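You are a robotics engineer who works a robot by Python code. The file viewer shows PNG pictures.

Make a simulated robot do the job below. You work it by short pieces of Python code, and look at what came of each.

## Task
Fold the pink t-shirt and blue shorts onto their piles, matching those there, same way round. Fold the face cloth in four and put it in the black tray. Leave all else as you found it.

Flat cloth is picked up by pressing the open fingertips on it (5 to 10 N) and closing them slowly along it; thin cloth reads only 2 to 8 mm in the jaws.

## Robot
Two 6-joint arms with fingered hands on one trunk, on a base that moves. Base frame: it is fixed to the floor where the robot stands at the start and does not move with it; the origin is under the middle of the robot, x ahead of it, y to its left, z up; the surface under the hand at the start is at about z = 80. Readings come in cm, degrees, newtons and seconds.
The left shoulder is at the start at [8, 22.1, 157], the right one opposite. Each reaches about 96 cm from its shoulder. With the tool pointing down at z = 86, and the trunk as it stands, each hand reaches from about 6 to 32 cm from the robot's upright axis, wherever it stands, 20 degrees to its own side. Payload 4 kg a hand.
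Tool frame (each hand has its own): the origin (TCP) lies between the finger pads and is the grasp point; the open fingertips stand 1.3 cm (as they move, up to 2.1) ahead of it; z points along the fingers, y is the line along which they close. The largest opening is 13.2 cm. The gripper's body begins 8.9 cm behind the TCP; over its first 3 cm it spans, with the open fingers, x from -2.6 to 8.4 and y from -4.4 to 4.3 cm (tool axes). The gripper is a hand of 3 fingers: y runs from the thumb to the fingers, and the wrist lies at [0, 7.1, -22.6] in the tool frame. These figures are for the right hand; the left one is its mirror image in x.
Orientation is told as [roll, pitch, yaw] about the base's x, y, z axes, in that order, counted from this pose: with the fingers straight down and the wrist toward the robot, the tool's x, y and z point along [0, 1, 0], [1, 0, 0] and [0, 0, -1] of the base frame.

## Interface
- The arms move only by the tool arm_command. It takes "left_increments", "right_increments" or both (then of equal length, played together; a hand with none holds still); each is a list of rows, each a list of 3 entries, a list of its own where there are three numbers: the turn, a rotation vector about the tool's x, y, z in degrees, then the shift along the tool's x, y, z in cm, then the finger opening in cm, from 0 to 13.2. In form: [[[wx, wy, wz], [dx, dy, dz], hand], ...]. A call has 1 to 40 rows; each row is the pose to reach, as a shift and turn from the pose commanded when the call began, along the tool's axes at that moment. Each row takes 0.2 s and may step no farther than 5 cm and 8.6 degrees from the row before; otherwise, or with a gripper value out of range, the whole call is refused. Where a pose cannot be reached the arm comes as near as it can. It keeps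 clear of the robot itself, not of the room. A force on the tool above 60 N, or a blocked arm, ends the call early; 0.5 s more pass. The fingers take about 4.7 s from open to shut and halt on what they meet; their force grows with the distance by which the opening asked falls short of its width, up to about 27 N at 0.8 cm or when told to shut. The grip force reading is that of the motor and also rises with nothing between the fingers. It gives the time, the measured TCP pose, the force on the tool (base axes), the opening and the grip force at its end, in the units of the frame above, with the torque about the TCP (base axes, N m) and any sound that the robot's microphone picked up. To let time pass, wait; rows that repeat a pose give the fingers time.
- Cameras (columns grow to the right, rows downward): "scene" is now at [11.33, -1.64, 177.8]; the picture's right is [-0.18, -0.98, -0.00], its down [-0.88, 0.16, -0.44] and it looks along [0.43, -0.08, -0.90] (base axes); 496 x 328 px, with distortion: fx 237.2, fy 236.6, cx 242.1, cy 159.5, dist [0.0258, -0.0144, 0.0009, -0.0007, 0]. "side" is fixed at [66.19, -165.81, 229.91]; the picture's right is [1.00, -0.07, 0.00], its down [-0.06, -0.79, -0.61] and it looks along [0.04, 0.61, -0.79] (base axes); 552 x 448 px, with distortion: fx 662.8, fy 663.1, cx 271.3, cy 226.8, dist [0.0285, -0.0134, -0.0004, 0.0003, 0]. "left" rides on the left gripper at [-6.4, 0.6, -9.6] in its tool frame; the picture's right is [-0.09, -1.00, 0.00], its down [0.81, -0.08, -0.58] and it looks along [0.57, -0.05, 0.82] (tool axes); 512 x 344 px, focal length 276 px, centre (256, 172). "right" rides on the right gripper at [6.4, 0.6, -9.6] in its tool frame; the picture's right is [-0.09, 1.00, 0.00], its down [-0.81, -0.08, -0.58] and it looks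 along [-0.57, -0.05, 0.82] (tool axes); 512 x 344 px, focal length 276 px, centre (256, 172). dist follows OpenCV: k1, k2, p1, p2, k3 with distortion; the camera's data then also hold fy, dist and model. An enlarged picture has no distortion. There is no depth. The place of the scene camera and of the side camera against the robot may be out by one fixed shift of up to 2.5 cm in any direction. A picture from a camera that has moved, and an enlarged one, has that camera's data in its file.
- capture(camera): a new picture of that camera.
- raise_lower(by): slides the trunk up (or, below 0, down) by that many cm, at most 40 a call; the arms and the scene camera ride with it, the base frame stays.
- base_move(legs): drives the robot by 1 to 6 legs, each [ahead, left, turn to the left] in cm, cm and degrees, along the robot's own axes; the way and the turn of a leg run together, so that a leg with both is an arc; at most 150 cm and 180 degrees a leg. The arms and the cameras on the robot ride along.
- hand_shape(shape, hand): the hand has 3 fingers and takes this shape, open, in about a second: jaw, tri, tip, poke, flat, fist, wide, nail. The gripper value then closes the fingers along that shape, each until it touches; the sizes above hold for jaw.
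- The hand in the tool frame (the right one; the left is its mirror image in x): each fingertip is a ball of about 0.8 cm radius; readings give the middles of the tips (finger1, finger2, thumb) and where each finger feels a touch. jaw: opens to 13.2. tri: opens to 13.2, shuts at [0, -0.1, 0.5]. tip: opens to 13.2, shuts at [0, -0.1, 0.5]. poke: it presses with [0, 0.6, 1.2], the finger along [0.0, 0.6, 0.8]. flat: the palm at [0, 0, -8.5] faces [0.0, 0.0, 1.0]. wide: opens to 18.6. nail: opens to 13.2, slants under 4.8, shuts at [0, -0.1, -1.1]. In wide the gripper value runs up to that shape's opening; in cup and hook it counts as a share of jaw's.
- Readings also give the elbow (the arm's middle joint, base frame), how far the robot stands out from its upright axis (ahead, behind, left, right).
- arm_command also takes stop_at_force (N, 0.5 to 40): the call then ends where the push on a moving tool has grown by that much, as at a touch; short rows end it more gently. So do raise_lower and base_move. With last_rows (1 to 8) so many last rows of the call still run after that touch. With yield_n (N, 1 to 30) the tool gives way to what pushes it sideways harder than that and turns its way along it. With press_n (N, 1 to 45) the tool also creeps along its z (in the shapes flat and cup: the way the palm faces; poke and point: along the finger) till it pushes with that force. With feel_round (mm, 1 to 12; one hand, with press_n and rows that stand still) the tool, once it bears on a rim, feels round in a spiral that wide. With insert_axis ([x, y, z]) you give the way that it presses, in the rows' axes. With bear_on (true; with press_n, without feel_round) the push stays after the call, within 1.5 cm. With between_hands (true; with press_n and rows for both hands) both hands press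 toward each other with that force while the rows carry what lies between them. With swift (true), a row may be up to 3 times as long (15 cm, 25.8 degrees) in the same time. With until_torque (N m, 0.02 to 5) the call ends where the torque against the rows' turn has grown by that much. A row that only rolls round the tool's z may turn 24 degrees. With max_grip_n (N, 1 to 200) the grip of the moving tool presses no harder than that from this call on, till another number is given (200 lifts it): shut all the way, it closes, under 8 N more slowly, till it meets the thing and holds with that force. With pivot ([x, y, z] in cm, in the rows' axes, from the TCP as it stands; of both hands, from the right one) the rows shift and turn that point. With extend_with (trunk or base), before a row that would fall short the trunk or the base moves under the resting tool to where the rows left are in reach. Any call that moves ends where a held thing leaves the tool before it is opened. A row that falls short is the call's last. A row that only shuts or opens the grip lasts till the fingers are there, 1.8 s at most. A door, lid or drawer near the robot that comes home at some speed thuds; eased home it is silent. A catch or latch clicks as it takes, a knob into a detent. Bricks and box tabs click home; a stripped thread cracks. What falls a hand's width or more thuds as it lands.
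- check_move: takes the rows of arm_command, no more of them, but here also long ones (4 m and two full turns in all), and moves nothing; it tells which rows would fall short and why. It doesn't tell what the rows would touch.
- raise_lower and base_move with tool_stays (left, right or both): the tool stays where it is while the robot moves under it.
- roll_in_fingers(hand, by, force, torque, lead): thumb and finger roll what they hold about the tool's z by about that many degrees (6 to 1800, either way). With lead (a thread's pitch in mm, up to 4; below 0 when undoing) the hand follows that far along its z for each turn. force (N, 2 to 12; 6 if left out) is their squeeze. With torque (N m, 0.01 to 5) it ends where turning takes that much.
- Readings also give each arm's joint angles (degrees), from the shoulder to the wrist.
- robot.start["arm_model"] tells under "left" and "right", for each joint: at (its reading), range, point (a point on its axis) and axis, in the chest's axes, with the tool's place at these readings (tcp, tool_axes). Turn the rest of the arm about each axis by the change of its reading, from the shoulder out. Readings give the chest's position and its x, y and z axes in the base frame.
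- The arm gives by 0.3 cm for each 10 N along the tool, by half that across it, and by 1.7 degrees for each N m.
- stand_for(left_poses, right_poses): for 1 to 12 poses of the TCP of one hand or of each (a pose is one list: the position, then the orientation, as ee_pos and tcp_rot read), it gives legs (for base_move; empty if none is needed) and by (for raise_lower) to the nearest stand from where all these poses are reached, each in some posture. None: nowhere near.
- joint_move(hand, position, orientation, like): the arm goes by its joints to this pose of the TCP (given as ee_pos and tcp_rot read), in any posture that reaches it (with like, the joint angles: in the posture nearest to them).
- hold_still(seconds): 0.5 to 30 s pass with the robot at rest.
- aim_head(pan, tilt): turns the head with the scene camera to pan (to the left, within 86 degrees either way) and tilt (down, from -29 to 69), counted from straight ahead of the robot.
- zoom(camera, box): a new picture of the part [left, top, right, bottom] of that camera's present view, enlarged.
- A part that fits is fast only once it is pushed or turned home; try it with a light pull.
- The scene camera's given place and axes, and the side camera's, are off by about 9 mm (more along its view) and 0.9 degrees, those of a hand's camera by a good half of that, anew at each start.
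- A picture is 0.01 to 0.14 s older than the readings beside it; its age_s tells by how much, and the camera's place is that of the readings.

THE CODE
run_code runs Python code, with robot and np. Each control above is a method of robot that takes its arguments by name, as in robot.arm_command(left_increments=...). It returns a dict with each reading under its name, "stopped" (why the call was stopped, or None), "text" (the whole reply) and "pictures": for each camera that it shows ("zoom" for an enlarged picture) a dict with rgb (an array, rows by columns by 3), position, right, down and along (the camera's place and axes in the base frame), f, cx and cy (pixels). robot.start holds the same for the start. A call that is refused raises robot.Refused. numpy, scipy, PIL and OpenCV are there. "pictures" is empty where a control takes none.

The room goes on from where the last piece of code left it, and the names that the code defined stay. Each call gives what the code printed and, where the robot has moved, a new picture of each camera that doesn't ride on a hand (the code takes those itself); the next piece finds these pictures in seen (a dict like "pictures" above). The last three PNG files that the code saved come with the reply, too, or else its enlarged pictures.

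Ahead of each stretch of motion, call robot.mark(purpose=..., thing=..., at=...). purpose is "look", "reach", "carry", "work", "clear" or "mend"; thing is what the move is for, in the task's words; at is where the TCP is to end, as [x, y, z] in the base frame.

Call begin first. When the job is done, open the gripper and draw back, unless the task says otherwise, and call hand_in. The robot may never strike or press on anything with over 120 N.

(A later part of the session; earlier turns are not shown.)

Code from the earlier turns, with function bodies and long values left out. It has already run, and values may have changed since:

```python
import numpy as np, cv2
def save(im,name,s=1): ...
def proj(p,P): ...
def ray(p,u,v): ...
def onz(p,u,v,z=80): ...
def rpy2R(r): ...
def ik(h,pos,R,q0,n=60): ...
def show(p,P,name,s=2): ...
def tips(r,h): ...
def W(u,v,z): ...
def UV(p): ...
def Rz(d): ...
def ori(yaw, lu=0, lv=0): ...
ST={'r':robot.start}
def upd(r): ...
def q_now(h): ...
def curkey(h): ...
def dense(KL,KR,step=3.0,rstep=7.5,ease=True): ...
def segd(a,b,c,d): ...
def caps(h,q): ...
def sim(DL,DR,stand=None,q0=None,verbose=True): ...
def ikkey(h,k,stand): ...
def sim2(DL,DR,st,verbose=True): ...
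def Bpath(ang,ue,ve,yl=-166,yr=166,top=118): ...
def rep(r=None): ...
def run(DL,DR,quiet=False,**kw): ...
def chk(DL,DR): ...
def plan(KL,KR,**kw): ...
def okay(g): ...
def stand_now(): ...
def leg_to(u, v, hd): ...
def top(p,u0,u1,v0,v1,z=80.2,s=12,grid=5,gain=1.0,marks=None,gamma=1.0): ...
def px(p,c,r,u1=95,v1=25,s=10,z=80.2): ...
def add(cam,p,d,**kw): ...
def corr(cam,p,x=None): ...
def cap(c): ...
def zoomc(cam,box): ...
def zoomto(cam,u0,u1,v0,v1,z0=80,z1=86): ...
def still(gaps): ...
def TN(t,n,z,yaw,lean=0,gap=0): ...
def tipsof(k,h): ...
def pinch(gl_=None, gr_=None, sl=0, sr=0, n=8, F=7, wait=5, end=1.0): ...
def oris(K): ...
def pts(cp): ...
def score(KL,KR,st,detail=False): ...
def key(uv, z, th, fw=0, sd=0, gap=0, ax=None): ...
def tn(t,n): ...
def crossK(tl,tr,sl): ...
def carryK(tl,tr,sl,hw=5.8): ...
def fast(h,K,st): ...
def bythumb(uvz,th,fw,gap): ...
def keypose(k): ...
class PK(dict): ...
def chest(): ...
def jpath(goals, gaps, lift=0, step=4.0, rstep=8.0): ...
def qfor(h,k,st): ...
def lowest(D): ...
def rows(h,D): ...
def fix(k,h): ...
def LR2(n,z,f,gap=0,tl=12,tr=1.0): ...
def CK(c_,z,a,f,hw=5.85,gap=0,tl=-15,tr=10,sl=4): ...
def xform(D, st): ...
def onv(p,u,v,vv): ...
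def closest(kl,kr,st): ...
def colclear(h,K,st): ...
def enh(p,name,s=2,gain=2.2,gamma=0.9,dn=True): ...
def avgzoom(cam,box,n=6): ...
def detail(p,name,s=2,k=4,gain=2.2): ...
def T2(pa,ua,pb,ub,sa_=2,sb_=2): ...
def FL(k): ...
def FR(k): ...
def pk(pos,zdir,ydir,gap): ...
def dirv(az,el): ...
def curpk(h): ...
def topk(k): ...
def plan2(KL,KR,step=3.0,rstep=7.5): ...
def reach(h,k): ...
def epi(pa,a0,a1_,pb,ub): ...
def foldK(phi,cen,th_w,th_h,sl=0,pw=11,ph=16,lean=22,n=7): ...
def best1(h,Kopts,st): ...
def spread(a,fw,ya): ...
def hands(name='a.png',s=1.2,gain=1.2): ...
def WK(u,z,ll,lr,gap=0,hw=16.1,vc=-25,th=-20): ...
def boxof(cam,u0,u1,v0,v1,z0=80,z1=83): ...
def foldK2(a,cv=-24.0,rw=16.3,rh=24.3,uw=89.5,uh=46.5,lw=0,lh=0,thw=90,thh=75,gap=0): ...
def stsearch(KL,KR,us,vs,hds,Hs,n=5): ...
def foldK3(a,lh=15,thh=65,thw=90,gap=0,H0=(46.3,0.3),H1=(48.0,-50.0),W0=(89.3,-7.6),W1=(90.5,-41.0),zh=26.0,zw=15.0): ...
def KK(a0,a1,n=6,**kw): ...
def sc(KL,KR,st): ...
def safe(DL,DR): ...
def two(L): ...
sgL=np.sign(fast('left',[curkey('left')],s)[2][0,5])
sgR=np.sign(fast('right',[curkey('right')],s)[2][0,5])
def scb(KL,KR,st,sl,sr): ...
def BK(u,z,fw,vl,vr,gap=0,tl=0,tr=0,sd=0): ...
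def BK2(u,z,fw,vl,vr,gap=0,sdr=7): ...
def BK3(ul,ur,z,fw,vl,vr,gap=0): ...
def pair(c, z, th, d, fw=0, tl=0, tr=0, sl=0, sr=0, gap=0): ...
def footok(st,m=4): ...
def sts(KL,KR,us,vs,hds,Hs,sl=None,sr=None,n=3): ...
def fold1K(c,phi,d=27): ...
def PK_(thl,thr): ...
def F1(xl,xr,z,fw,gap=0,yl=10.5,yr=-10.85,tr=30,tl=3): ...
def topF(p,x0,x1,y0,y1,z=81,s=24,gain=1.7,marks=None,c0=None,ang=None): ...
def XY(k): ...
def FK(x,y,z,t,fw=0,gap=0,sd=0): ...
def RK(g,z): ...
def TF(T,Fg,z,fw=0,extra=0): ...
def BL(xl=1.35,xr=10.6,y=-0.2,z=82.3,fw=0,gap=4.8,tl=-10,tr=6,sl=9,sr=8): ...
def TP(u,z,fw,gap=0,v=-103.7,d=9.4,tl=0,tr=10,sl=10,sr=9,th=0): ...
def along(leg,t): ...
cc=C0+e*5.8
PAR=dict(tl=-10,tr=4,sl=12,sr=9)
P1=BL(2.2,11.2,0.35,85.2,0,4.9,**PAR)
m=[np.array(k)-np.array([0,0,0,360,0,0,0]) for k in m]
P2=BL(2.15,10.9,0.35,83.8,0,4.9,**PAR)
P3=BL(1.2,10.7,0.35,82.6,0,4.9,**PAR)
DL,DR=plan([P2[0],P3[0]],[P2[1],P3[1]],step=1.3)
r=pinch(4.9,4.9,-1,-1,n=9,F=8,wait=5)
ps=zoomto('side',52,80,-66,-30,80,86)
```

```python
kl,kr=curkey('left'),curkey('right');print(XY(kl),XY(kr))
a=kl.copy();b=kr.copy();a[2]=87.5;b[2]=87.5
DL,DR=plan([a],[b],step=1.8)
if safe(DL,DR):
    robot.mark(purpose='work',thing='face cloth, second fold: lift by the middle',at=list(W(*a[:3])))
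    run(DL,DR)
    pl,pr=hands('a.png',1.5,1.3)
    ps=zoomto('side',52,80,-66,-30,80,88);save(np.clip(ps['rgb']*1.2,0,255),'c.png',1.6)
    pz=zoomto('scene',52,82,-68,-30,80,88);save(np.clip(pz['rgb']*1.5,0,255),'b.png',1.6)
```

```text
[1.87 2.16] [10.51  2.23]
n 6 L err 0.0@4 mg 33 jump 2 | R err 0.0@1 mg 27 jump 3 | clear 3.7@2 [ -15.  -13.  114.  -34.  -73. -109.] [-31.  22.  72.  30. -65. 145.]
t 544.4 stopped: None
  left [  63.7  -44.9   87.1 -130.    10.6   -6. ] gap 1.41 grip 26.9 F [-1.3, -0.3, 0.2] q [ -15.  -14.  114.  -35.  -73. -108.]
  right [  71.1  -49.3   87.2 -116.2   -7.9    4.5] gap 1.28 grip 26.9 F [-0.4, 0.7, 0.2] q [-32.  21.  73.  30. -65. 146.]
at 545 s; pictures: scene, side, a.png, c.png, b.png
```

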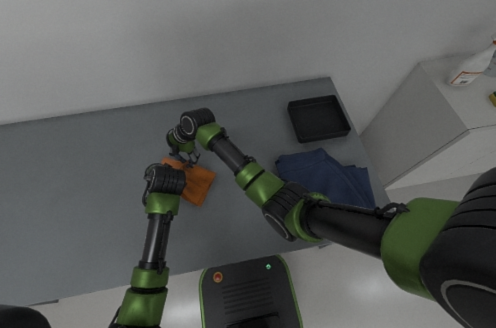

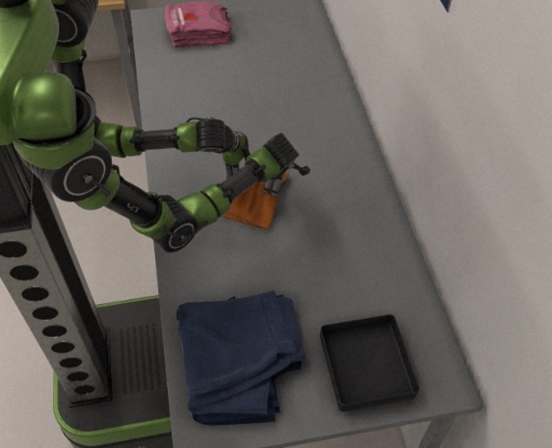

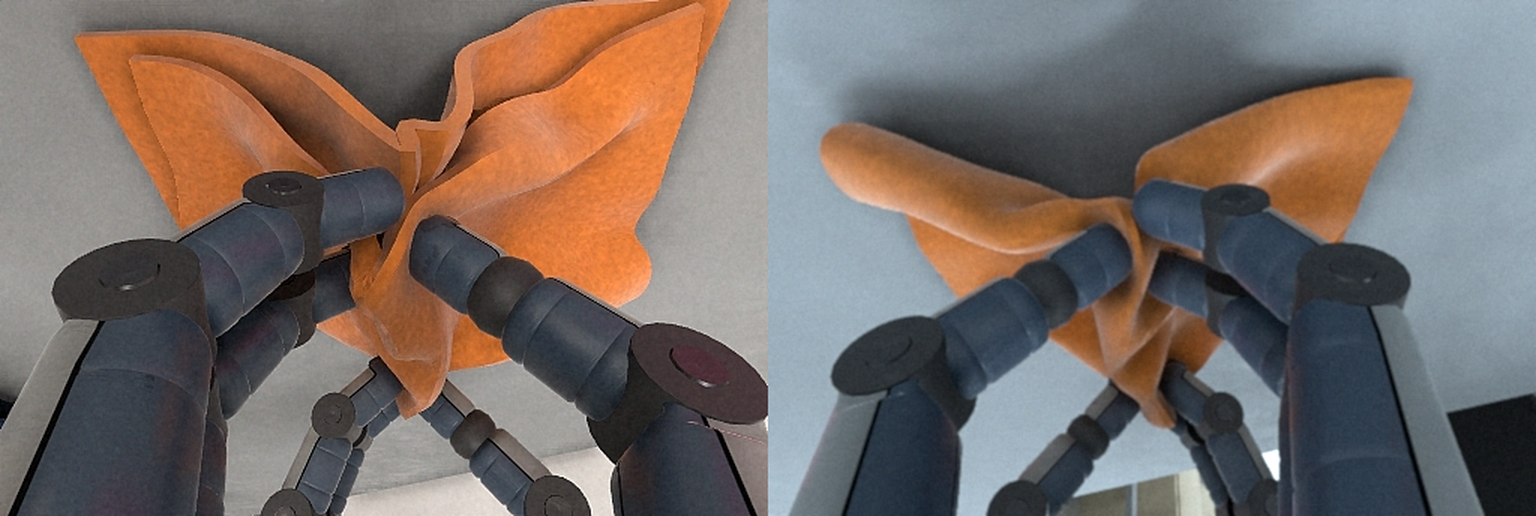

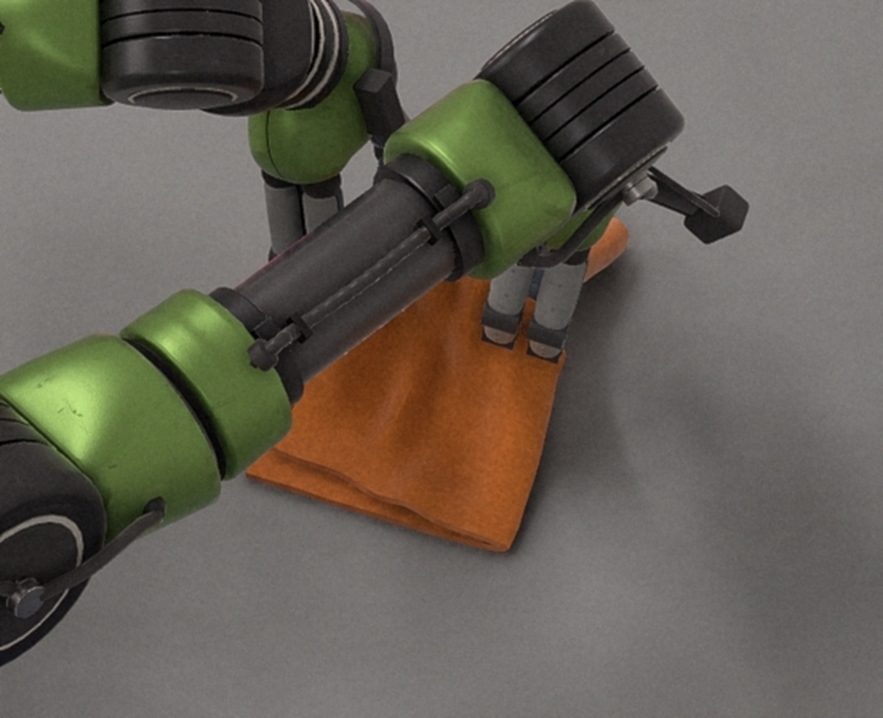

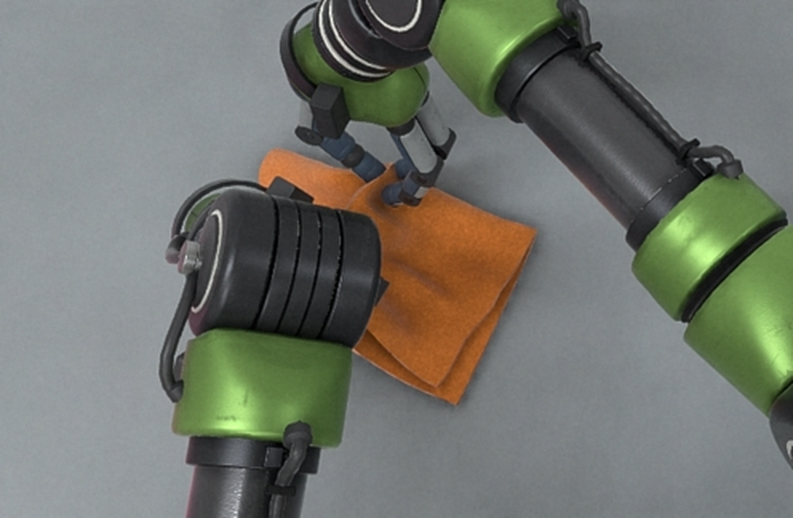

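```python
kl,kr=curkey('left'),curkey('right');c0_=(kl[:2]+kr[:2])/2
def PP(c,z,th,d,fw,tl=-4,tr=6,sl=11,sr=9,gap=0):
    a,b=pair(c,z,th,d,fw,tl,tr,sl,sr,gap);a[3]-=360;b[3]-=360;return a,b
Ks=[PP(c0_,94,60,9.3,1,-8,4),PP(c0_+np.array([2,-3]),100.5,53,9.6,5,-6,5),PP((76,-60),103,32,9.6,12,-4,8),PP((80,-68),103,18,9.6,15,-4,10)]
DL,DR=plan([k[0] for k in Ks],[k[1] for k in Ks],step=2.8,rstep=5)
SB=(21,-77,-15,144.04)
Ks2=[TP(95,99,25,tl=-4,tr=10),TP(87,92,22,tl=-4,tr=10),TP(78.5,86,15,tl=-4,tr=10),TP(78.5,95,15,tl=-4,tr=10)]
for st in (SB,(21,-80,-10,144),(22,-78,-10,144),(21,-80,-15,144)):
    print(st,footok(st),scb([k[0] for k in Ks2],[k[1] for k in Ks2],st,sgL,sgR));score([k[0] for k in Ks2],[k[1] for k in Ks2],st,True)
if safe(DL,DR):
    robot.mark(purpose='carry',thing='face cloth, to the black tray',at=list(W(*Ks[-1][0][:3])))
    run(DL,DR)
    pl,pr=hands('a.png',1.5,1.3)
    ps=zoomto('side',68,92,-82,-54,86,108);save(np.clip(ps['rgb']*1.2,0,255),'c.png',1.6)
    pz=zoomto('scene',68,92,-82,-54,86,106);save(np.clip(pz['rgb']*1.5,0,255),'b.png',1.6)
```

```text
(21, -77, -15, 144.04) True 11.5
L [ 72.  83.  60.  25.  54.  35.  46. 118. 123.] R [105.  77.  52.  28.  56.  33.  20. 125. 112.] clear 3.8 0
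(21, -80, -10, 144) True 11.5
L [ 71.  83.  59.  25.  56.  33.  43. 121. 123.] R [103.  73.  47.  37.  57.  34.  17. 129. 104.] clear 3.8 0
(22, -78, -10, 144) True 11.5
L [ 68.  84.  61.  23.  55.  34.  46. 118. 125.] R [100.  72.  46.  39.  55.  36.  20. 127. 102.] clear 3.8 0
(21, -80, -15, 144) False 11.5
L [ 75.  80.  55.  32.  54.  36.  43. 122. 117.] R [102.  76.  50.  30.  58.  32.  17. 129. 110.] clear 3.8 0
n 15 L err 0.0@14 mg 19 jump 4 | R err 0.0@0 mg 10 jump 5 | clear 3.7@11 [ -31.   14.  106.  -31.  -72. -136.] [ -5.  14. 106.  25. -69. 162.]
t 548.1 stopped: None
  left [  78.5  -63.6  103.1 -165.8   17.7   -5.6] gap 1.28 grip 27.0 F [0.5, -2.7, 1.0] q [ -31.   14.  107.  -32.  -73. -136.]
  right [  81.5  -72.6  103.1 -151.4   11.7   13.8] gap 1.25 grip 27.1 F [-1.0, 3.8, -0.4] q [ -5.  13. 107.  26. -69. 161.]
at 549 s; pictures: scene, side, a.png, c.png, b.png
```

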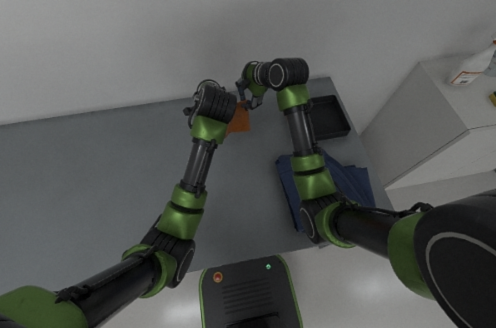

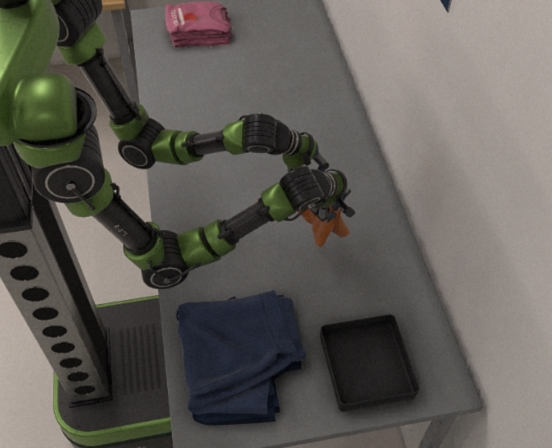

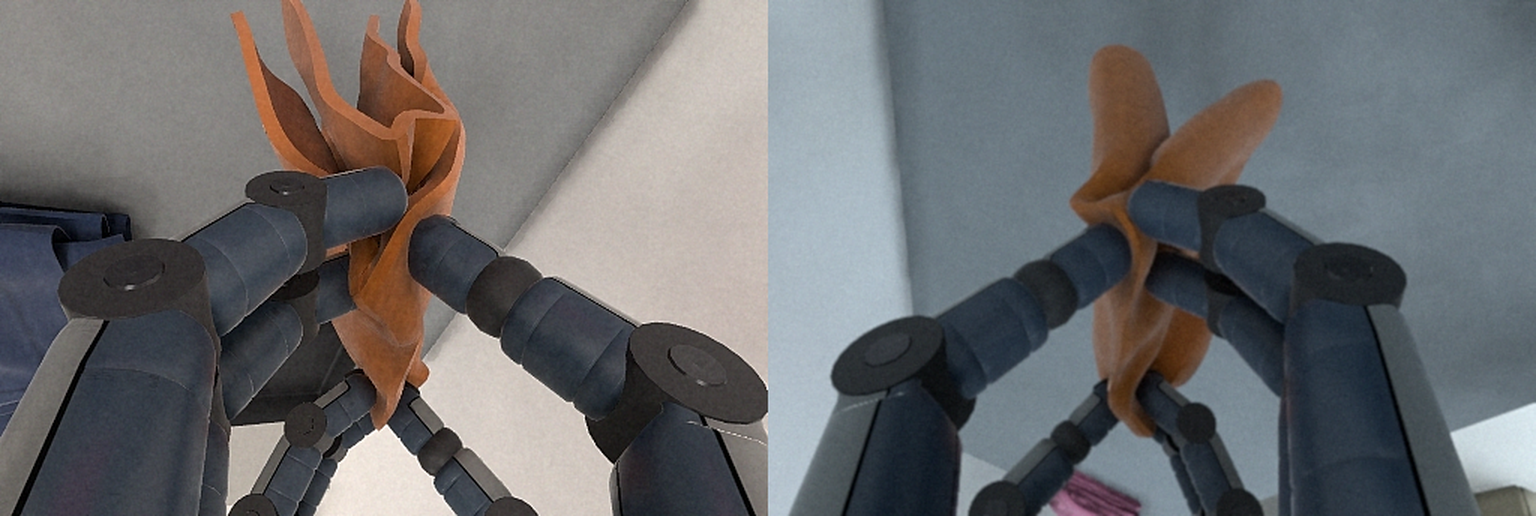

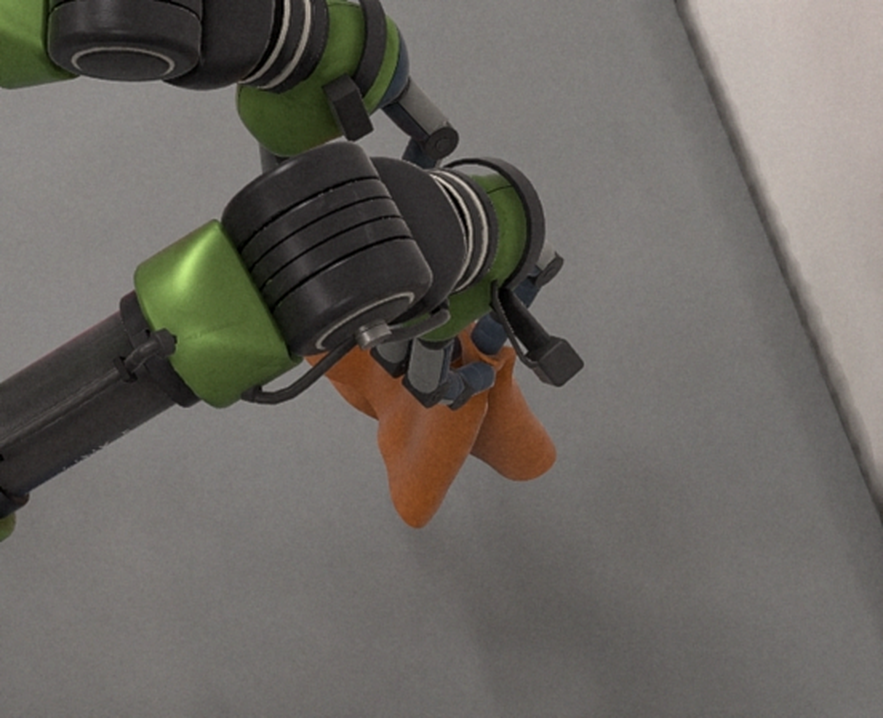

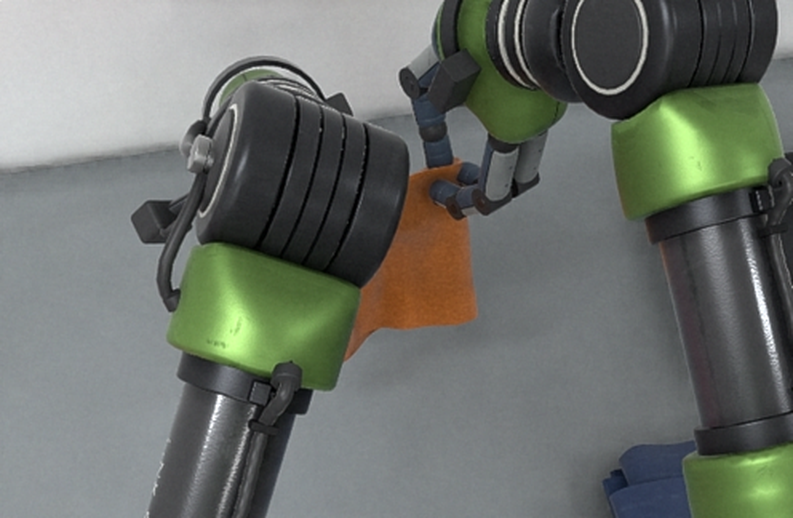

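```python
kl,kr=curkey('left'),curkey('right');cm=(kl[:3]+kr[:3])/2;Rt=Rz(-18)
rel=lambda P:(Rt@(np.array(P)-cm)).round(1)
for nm,a,b in (('near fold',(415,525),(1272-768,86)),('far fold',(548,468),(1115-768,47))):
    X,er=T2(ps,a,pr,b,1.6,1.5);print(nm,X.round(1),rel(X),er)
# free corners from the left camera, by their distance from the hold
for q in ((237,13),(290,0),(375,15),(413,0)):
    d=ray(pl,q[0]/1.5,q[1]/1.5);d=d/np.linalg.norm(d);P=[UV(pl['position']+d*t) for t in np.arange(15,32,.1)]
    i=np.argmin([abs(np.linalg.norm(p-kl[:3])-13.0) for p in P]);print(q,rel(P[i]))
pt=avgzoom('side',[305,300,435,425],3)
save(np.hstack([top(pt,70,98,-118,-90,85,22,2,2.2,gamma=.7)]),'a.png')
print(proj(pt,np.array([W(74.1,-93.5,85),W(92.8,-93.5,85),W(92.8,-113.8,85),W(74.1,-113.8,85)])))
```

```text
near fold [ 78.9 -74.1  90.4] [ -2.9  -5.4 -12.7] 0.0
far fold [ 86.3 -72.9  92.1] [  4.5  -6.5 -11. ] 0.12
(237, 13) [ -3.5   6.4 -12.5]
(290, 0) [ -1.4   6.7 -12.8]
(375, 15) [  2.2   6.1 -12.8]
(413, 0) [  3.8   6.8 -12.3]
code13:7: RuntimeWarning: invalid value encountered in power
  im=np.clip(255*(im/255.*gain)**gamma,0,255).astype(np.uint8)
code13:7: RuntimeWarning: invalid value encountered in cast
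  im=np.clip(255*(im/255.*gain)**gamma,0,255).astype(np.uint8)
[[ 87.12  89.32]
 [351.19  46.07]
 [442.89 317.57]
 [158.68 368.02]]
at 549 s; pictures: a.png
```

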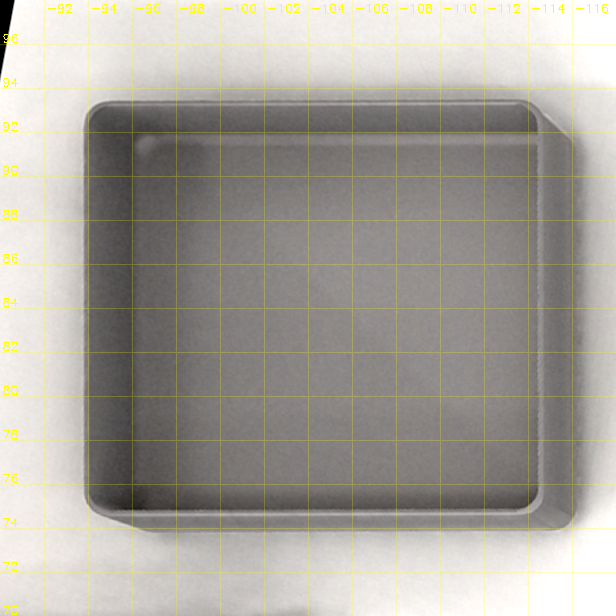

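```python
SB=(22,-78.5,-11,144.04)
Ks2=[TP(97,101,27,tl=-4,tr=10),TP(97,96,27,tl=-4,tr=10),TP(87,92,25,tl=-4,tr=10),TP(79.5,85.5,18,tl=-4,tr=10),TP(78.5,95,15,tl=-4,tr=10)]
print(footok(SB),scb([k[0] for k in Ks2],[k[1] for k in Ks2],SB,sgL,sgR));score([k[0] for k in Ks2],[k[1] for k in Ks2],SB,True)
robot.mark(purpose='carry',thing='face cloth, to the black tray',at=list(W(82,-92,103)))
r=upd(robot.base_move(legs=[leg_to(*SB[:3])]));rep();print(stand_now())
pl,pr=hands('a.png',1.5,1.5)
pz=zoomto('scene',66,100,-120,-84,80,90);save(np.clip(pz['rgb']*1.8,0,255),'b.png',1.6)
```

```text
True 11.4
L [ 69.  83.  59.  15.  55.  28.  45. 113. 123.] R [102.  72.  46.  26.  56.  27.  19. 123. 103.] clear 3.8 0
t 551.1 stopped: None
  left [  80.2  -89.9  103.  -176.6   16.3   -9.1] gap 1.18 grip 26.9 F [-0.7, -2.8, 0.7] q [ -31.   14.  107.  -32.  -73. -135.]
  right [  81.5  -99.3  103.  -162.6   14.    10.9] gap 1.25 grip 26.9 F [-0.3, 3.0, -0.4] q [ -5.  13. 108.  25. -69. 162.]
[ 21.76 -78.45 -10.8  144.04]
at 552 s; pictures: scene, side, a.png, b.png
```

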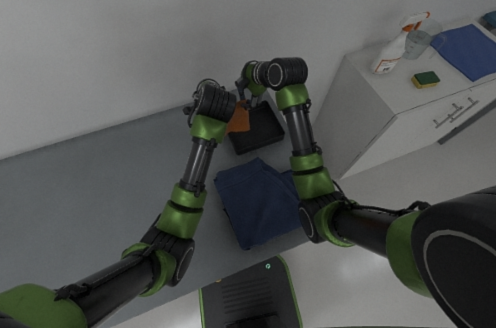

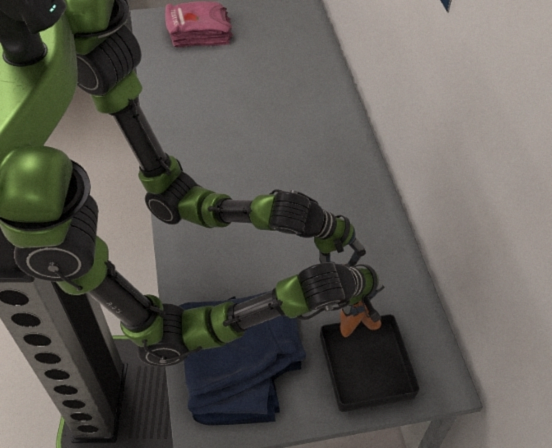

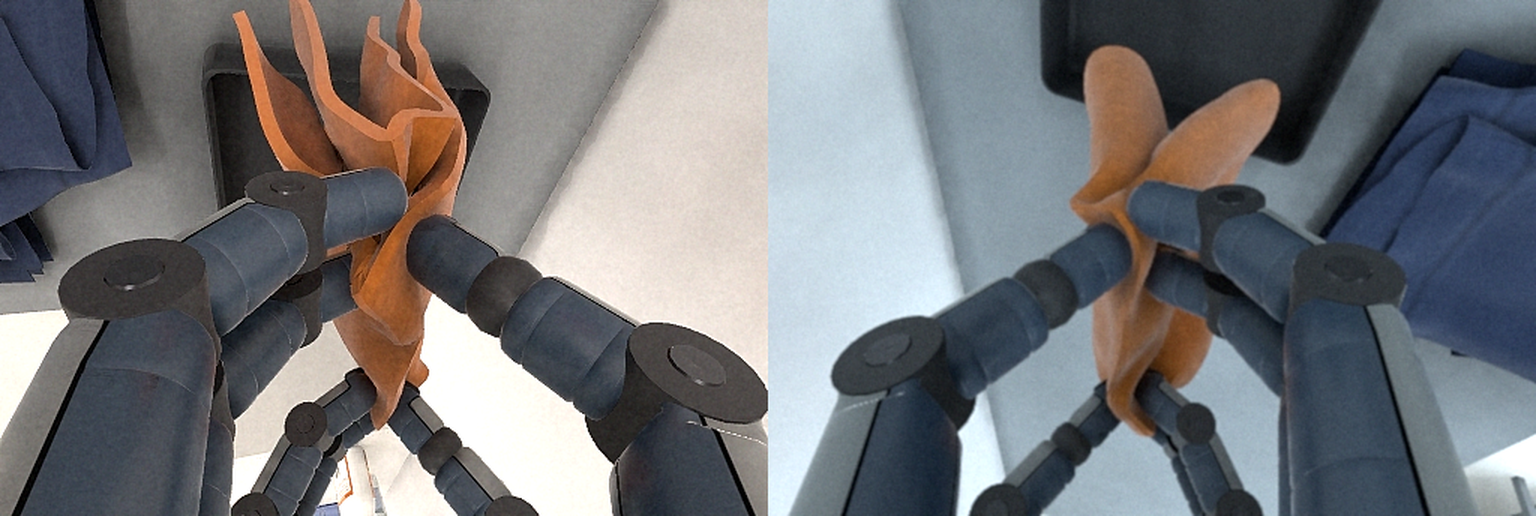

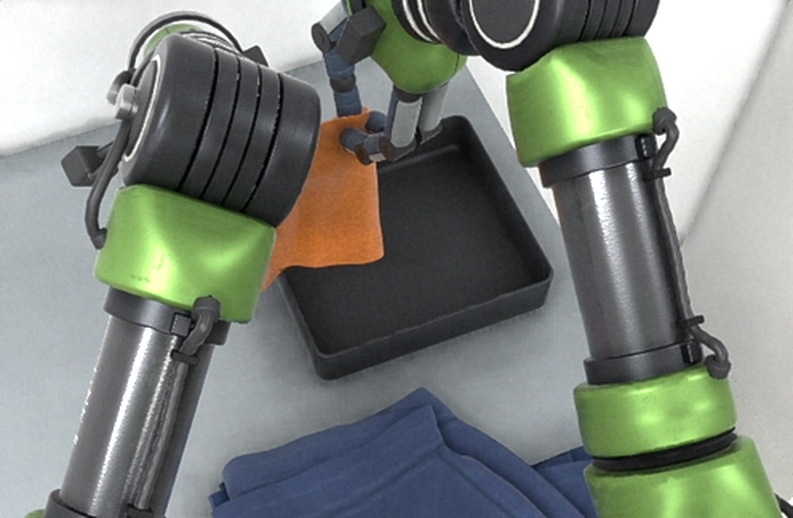

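```python
a=top(pl,70,108,-118,-88,85,14,2,2.4,gamma=.7);b=top(pr,70,108,-118,-88,85,14,2,2.4,gamma=.7);c=top(pz,70,108,-118,-88,85,14,2,2.4,gamma=.7)
save(np.hstack([a,b,c]),'a.png',1.2)
p0=np.array(ST['r']['right_ee_pos']);Rr=rpy2R(ST['r']['right_tcp_rot'])
for q in ((1238-768,200),(1350-768,270),(1185-768,185),(1405-768,280),(1265-768,203)):
    d=Rr.T@ray(pr,q[0]/1.5,q[1]/1.5);o=Rr.T@(pr['position']-p0);print(q,(o+d*(2.1-o[0])/d[0]).round(1))
for q in ((887-768,350),(832-768,360)):
    d=Rr.T@ray(pr,q[0]/1.5,q[1]/1.5);o=Rr.T@(pr['position']-p0);print(q,(o+d*(1.0-o[0])/d[0]).round(1))
print([UV(onz(pl,q[0]/1.5,q[1]/1.5,80.2)).round(1) for q in ((660,0),(520,255))],[UV(onz(pr,(q[0]-768)/1.5,q[1]/1.5,80.2)).round(1) for q in ((892,0),(960,290))])
```

```text
(470, 200) [ 2.1  2.8 -1.1]
(582, 270) [ 2.1  4.2 -4. ]
(417, 185) [ 2.1  1.6 -0.1]
(637, 280) [ 2.1  4.9 -4.4]
(497, 203) [ 2.1  3.3 -1.4]
(119, 350) [ 1.  -4.6 -4.1]
(64, 360) [ 1.  -5.6 -4.2]
[array([107.6, -87.7,  80.2]), array([ 107.8, -115.3,   80.2])] [array([108.1, -94.6,  80.2]), array([107.8, -58. ,  80.2])]
at 552 s; pictures: a.png
```

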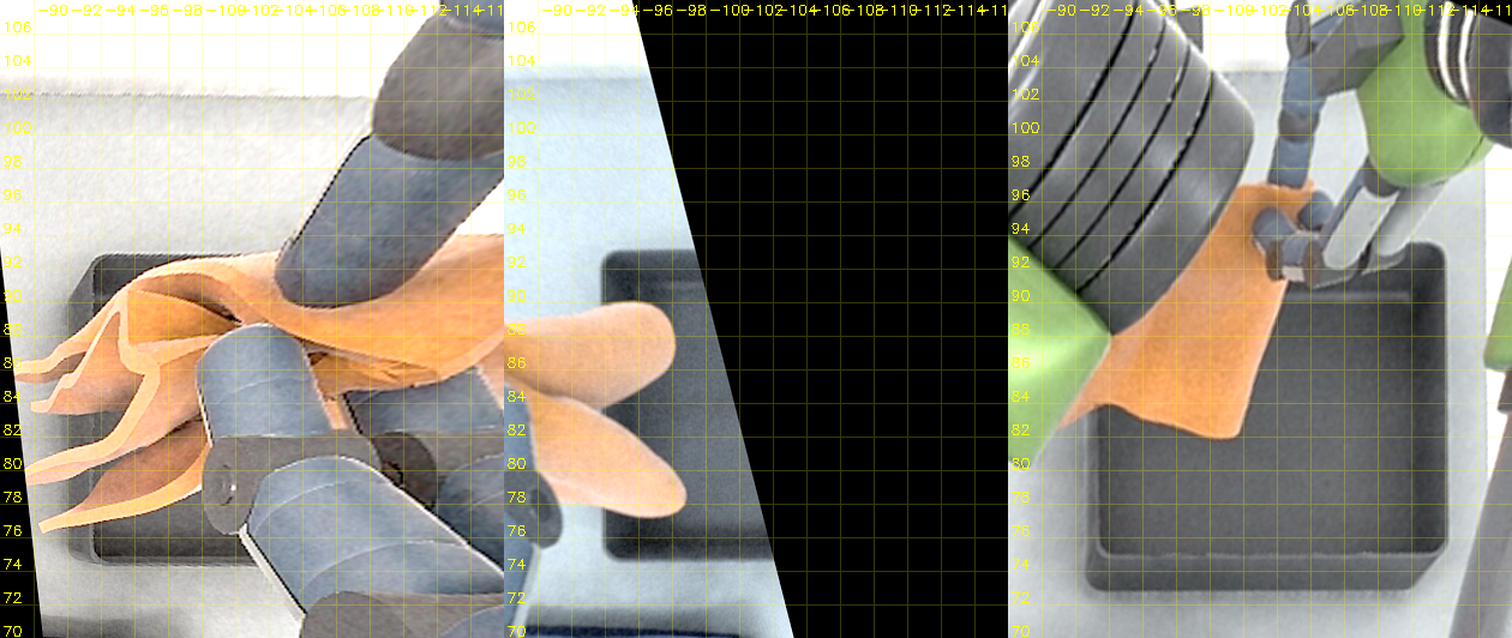

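```python
def TQ(u,z,fw,gap=0,v=-104.2,d=9.2,th=0): return TP(u,z,fw,gap,v,d,-4,9,11,9,th)
Ks=[TQ(89,102.3,21,v=-100.5,th=3,d=9.25),TQ(96.8,99.8,28)]
DL,DR=plan([k[0] for k in Ks],[k[1] for k in Ks],step=2.6,rstep=5)
K3=[TQ(97,96.3,28),TQ(93.5,94.5,28),TQ(86,90.5,26),TQ(80,86.3,22)]
D2L,D2R=plan([k[0] for k in Ks+K3],[k[1] for k in Ks+K3],step=2.6,rstep=5);print(safe(D2L,D2R))
if safe(DL,DR):
    robot.mark(purpose='carry',thing='face cloth, into the black tray',at=list(W(80,-104.2,86.3)))
    run(DL,DR)
    pl,pr=hands('a.png',1.5,1.5)
    ps=zoomto('side',78,106,-118,-92,80,102);save(np.clip(ps['rgb']*1.4,0,255),'c.png',1.6)
    pz=zoomto('scene',72,104,-118,-88,80,102);save(np.clip(pz['rgb']*1.8,0,255),'b.png',1.6)
```

```text
n 19 L err 0.0@18 mg 37 jump 8 | R err 0.0@18 mg 11 jump 6 | clear 3.2@4 [ -40.   18.   70.  -54.  -45. -105.] [  7.   5.  87.  44. -40. 136.]
True
n 10 L err 0.0@8 mg 37 jump 6 | R err 0.0@8 mg 11 jump 5 | clear 3.2@5 [ -29.   36.   60.  -47.  -40. -120.] [  2.  29.  72.  37. -40. 146.]
t 555.0 stopped: None
  left [  96.8  -99.6   99.9 -183.9   28.   -11. ] gap 1.18 grip 26.8 F [-1.4, -0.5, -0.3] q [ -29.   35.   62.  -46.  -40. -122.]
  right [  96.8 -108.8   99.8 -170.9   28.     9.1] gap 1.18 grip 26.6 F [-0.3, 1.6, -1.5] q [  2.  28.  74.  36. -40. 147.]
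at 556 s; pictures: scene, side, a.png, c.png, b.png
```

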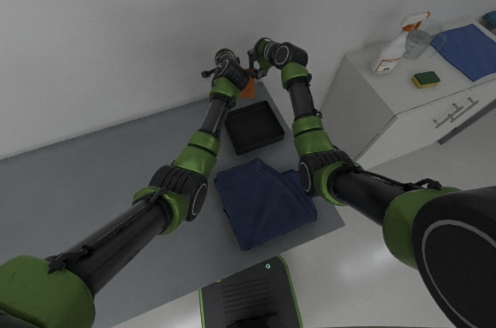

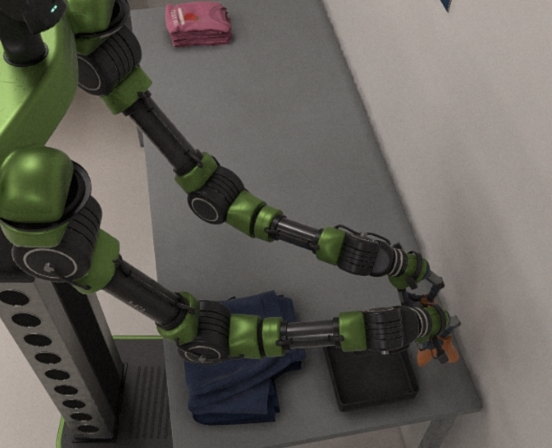

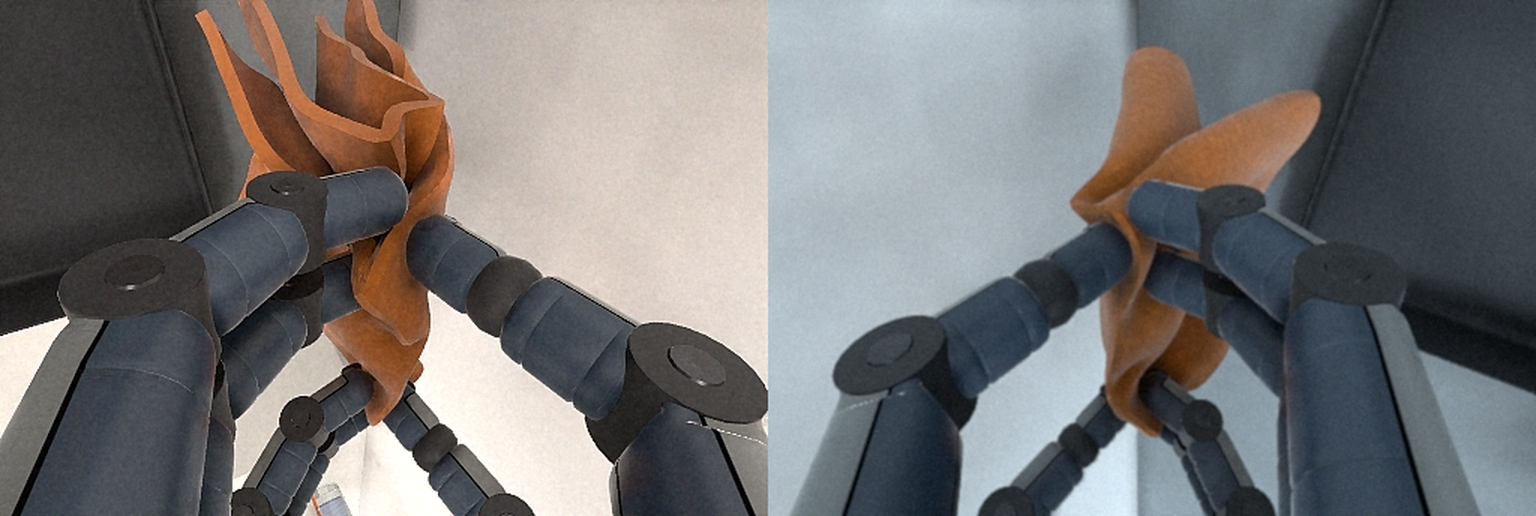

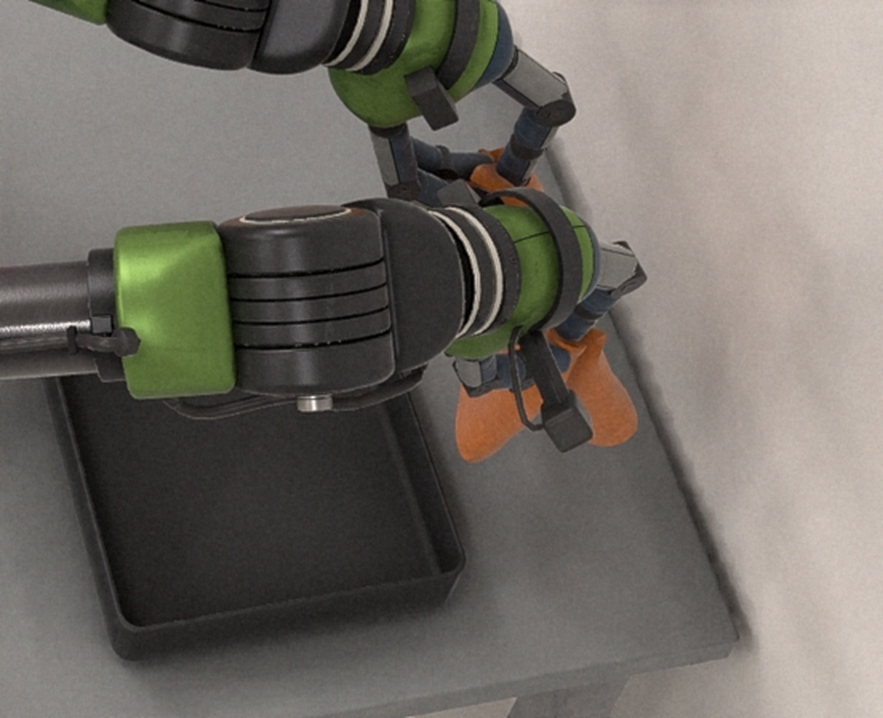

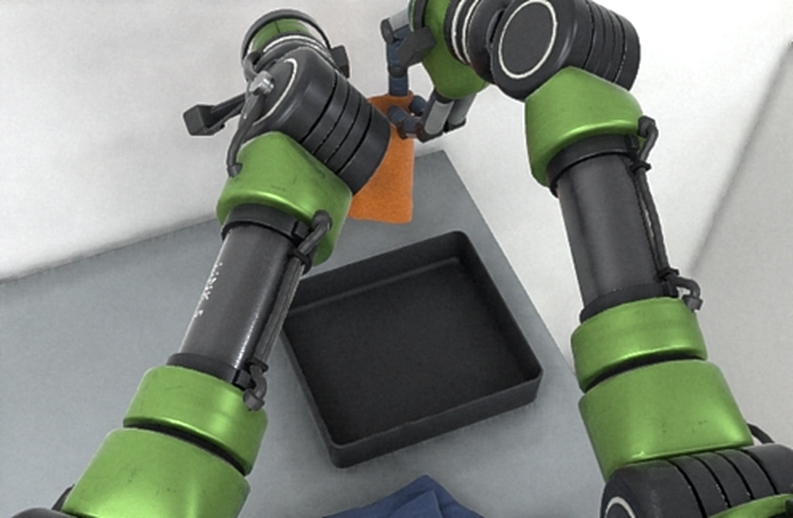

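```python
K3=[TQ(96.9,96.6,28),TQ(94,94.6,29),TQ(88,91.6,30),TQ(83.5,88.5,27),TQ(80.4,86.7,23)]
DL,DR=plan([k[0] for k in K3],[k[1] for k in K3],step=1.8,rstep=5)
if safe(DL,DR):
    run(DL,DR)
    pl,pr=hands('a.png',1.5,1.6)
    ps=zoomto('side',72,98,-118,-92,80,92);save(np.clip(ps['rgb']*1.5,0,255),'c.png',1.6)
    pz=zoomto('scene',72,98,-118,-90,80,92);save(np.clip(pz['rgb']*1.8,0,255),'b.png',1.6)
```

```text
n 15 L err 0.0@11 mg 52 jump 3 | R err 0.0@10 mg 27 jump 3 | clear 3.8@8 [ -40.   17.   70.  -55.  -45. -105.] [  6.   5.  87.  44. -40. 135.]
t 559.3 stopped: None
  left [  80.4  -99.6   86.7 -184.4   23.   -11. ] gap 1.18 grip 27.1 F [-1.3, -0.8, 0.6] q [ -40.   17.   72.  -55.  -45. -105.]
  right [  80.3 -108.7   86.7 -171.1   22.9    8.8] gap 1.15 grip 26.8 F [0.2, 1.9, -0.1] q [  6.   4.  88.  43. -40. 136.]
at 559 s; pictures: scene, side, a.png, c.png, b.png
```

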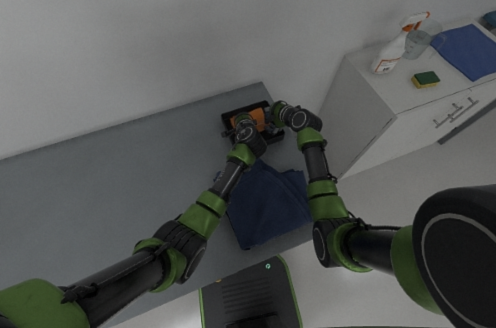

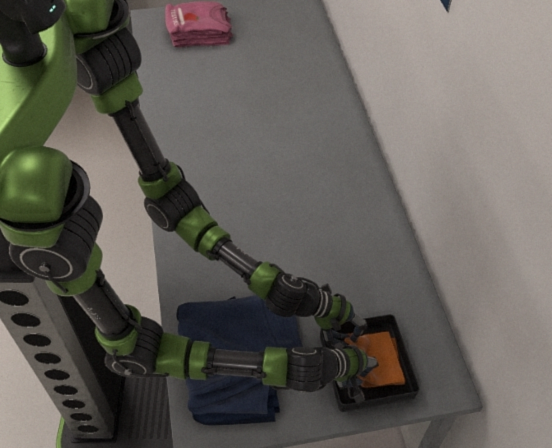

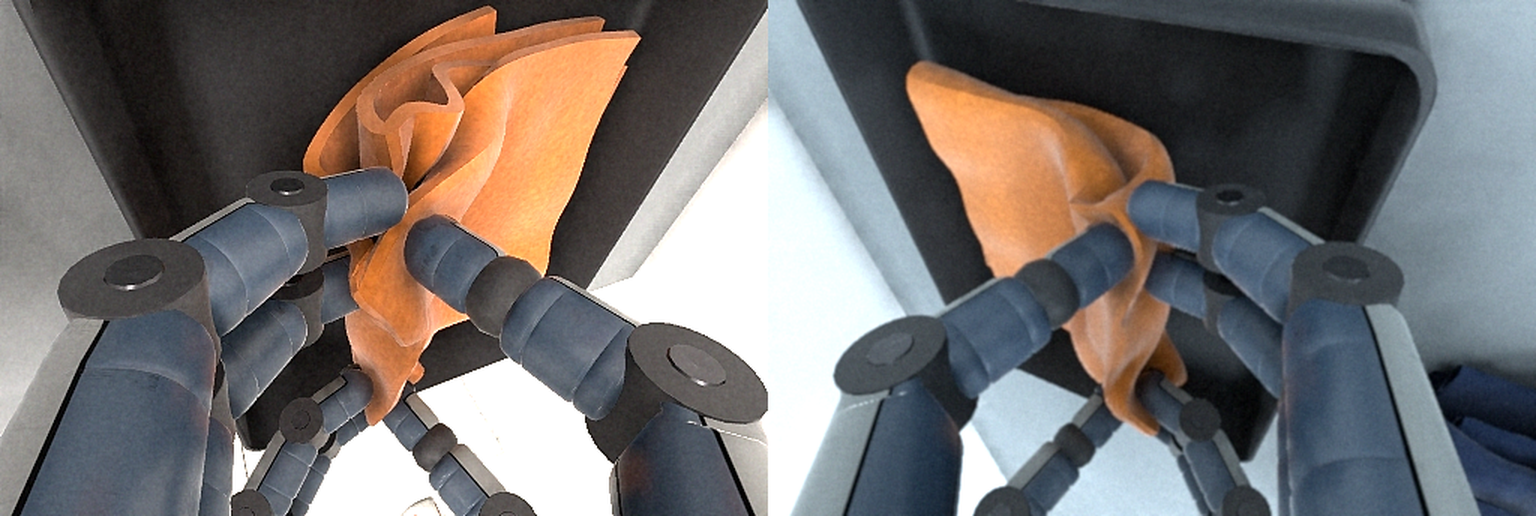

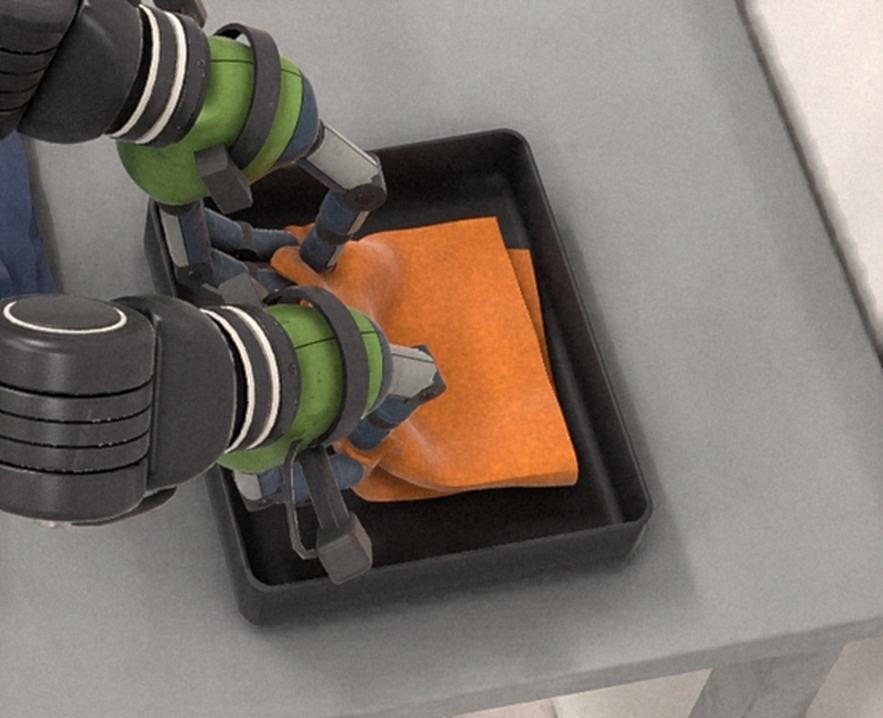

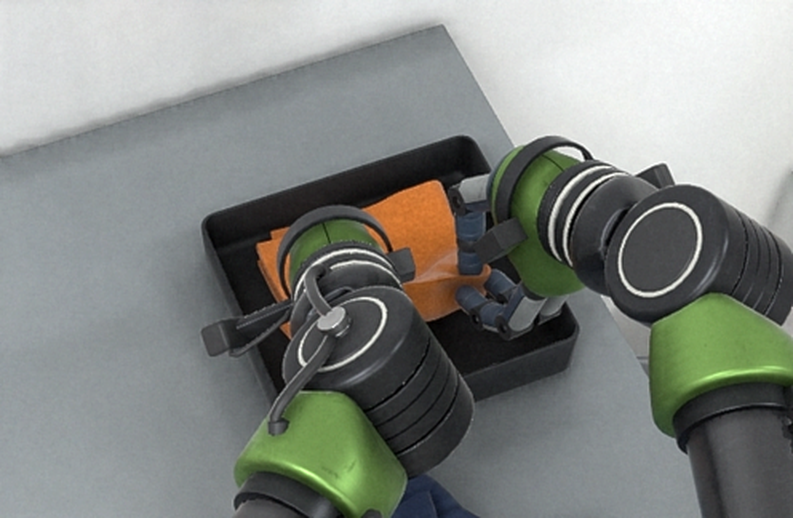

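```python
a=top(pl,72,96,-116,-92,81.2,22,2,1.6,gamma=.8);b=top(pr,72,96,-116,-92,81.5,22,2,1.6,gamma=.8);c=top(ps,72,96,-116,-92,81.8,22,2,1.6,gamma=.8)
save(np.hstack([a,b,c]),'a.png',1.0)
z1=avgzoom('left',[180,0,440,200],2);save(np.clip(z1['rgb']*1.4,0,255),'b.png',2)
z2=avgzoom('right',[70,10,330,210],2);save(np.clip(z2['rgb']*1.5,0,255),'c.png',2)
```

```text
at 559 s; pictures: a.png, b.png, c.png
```

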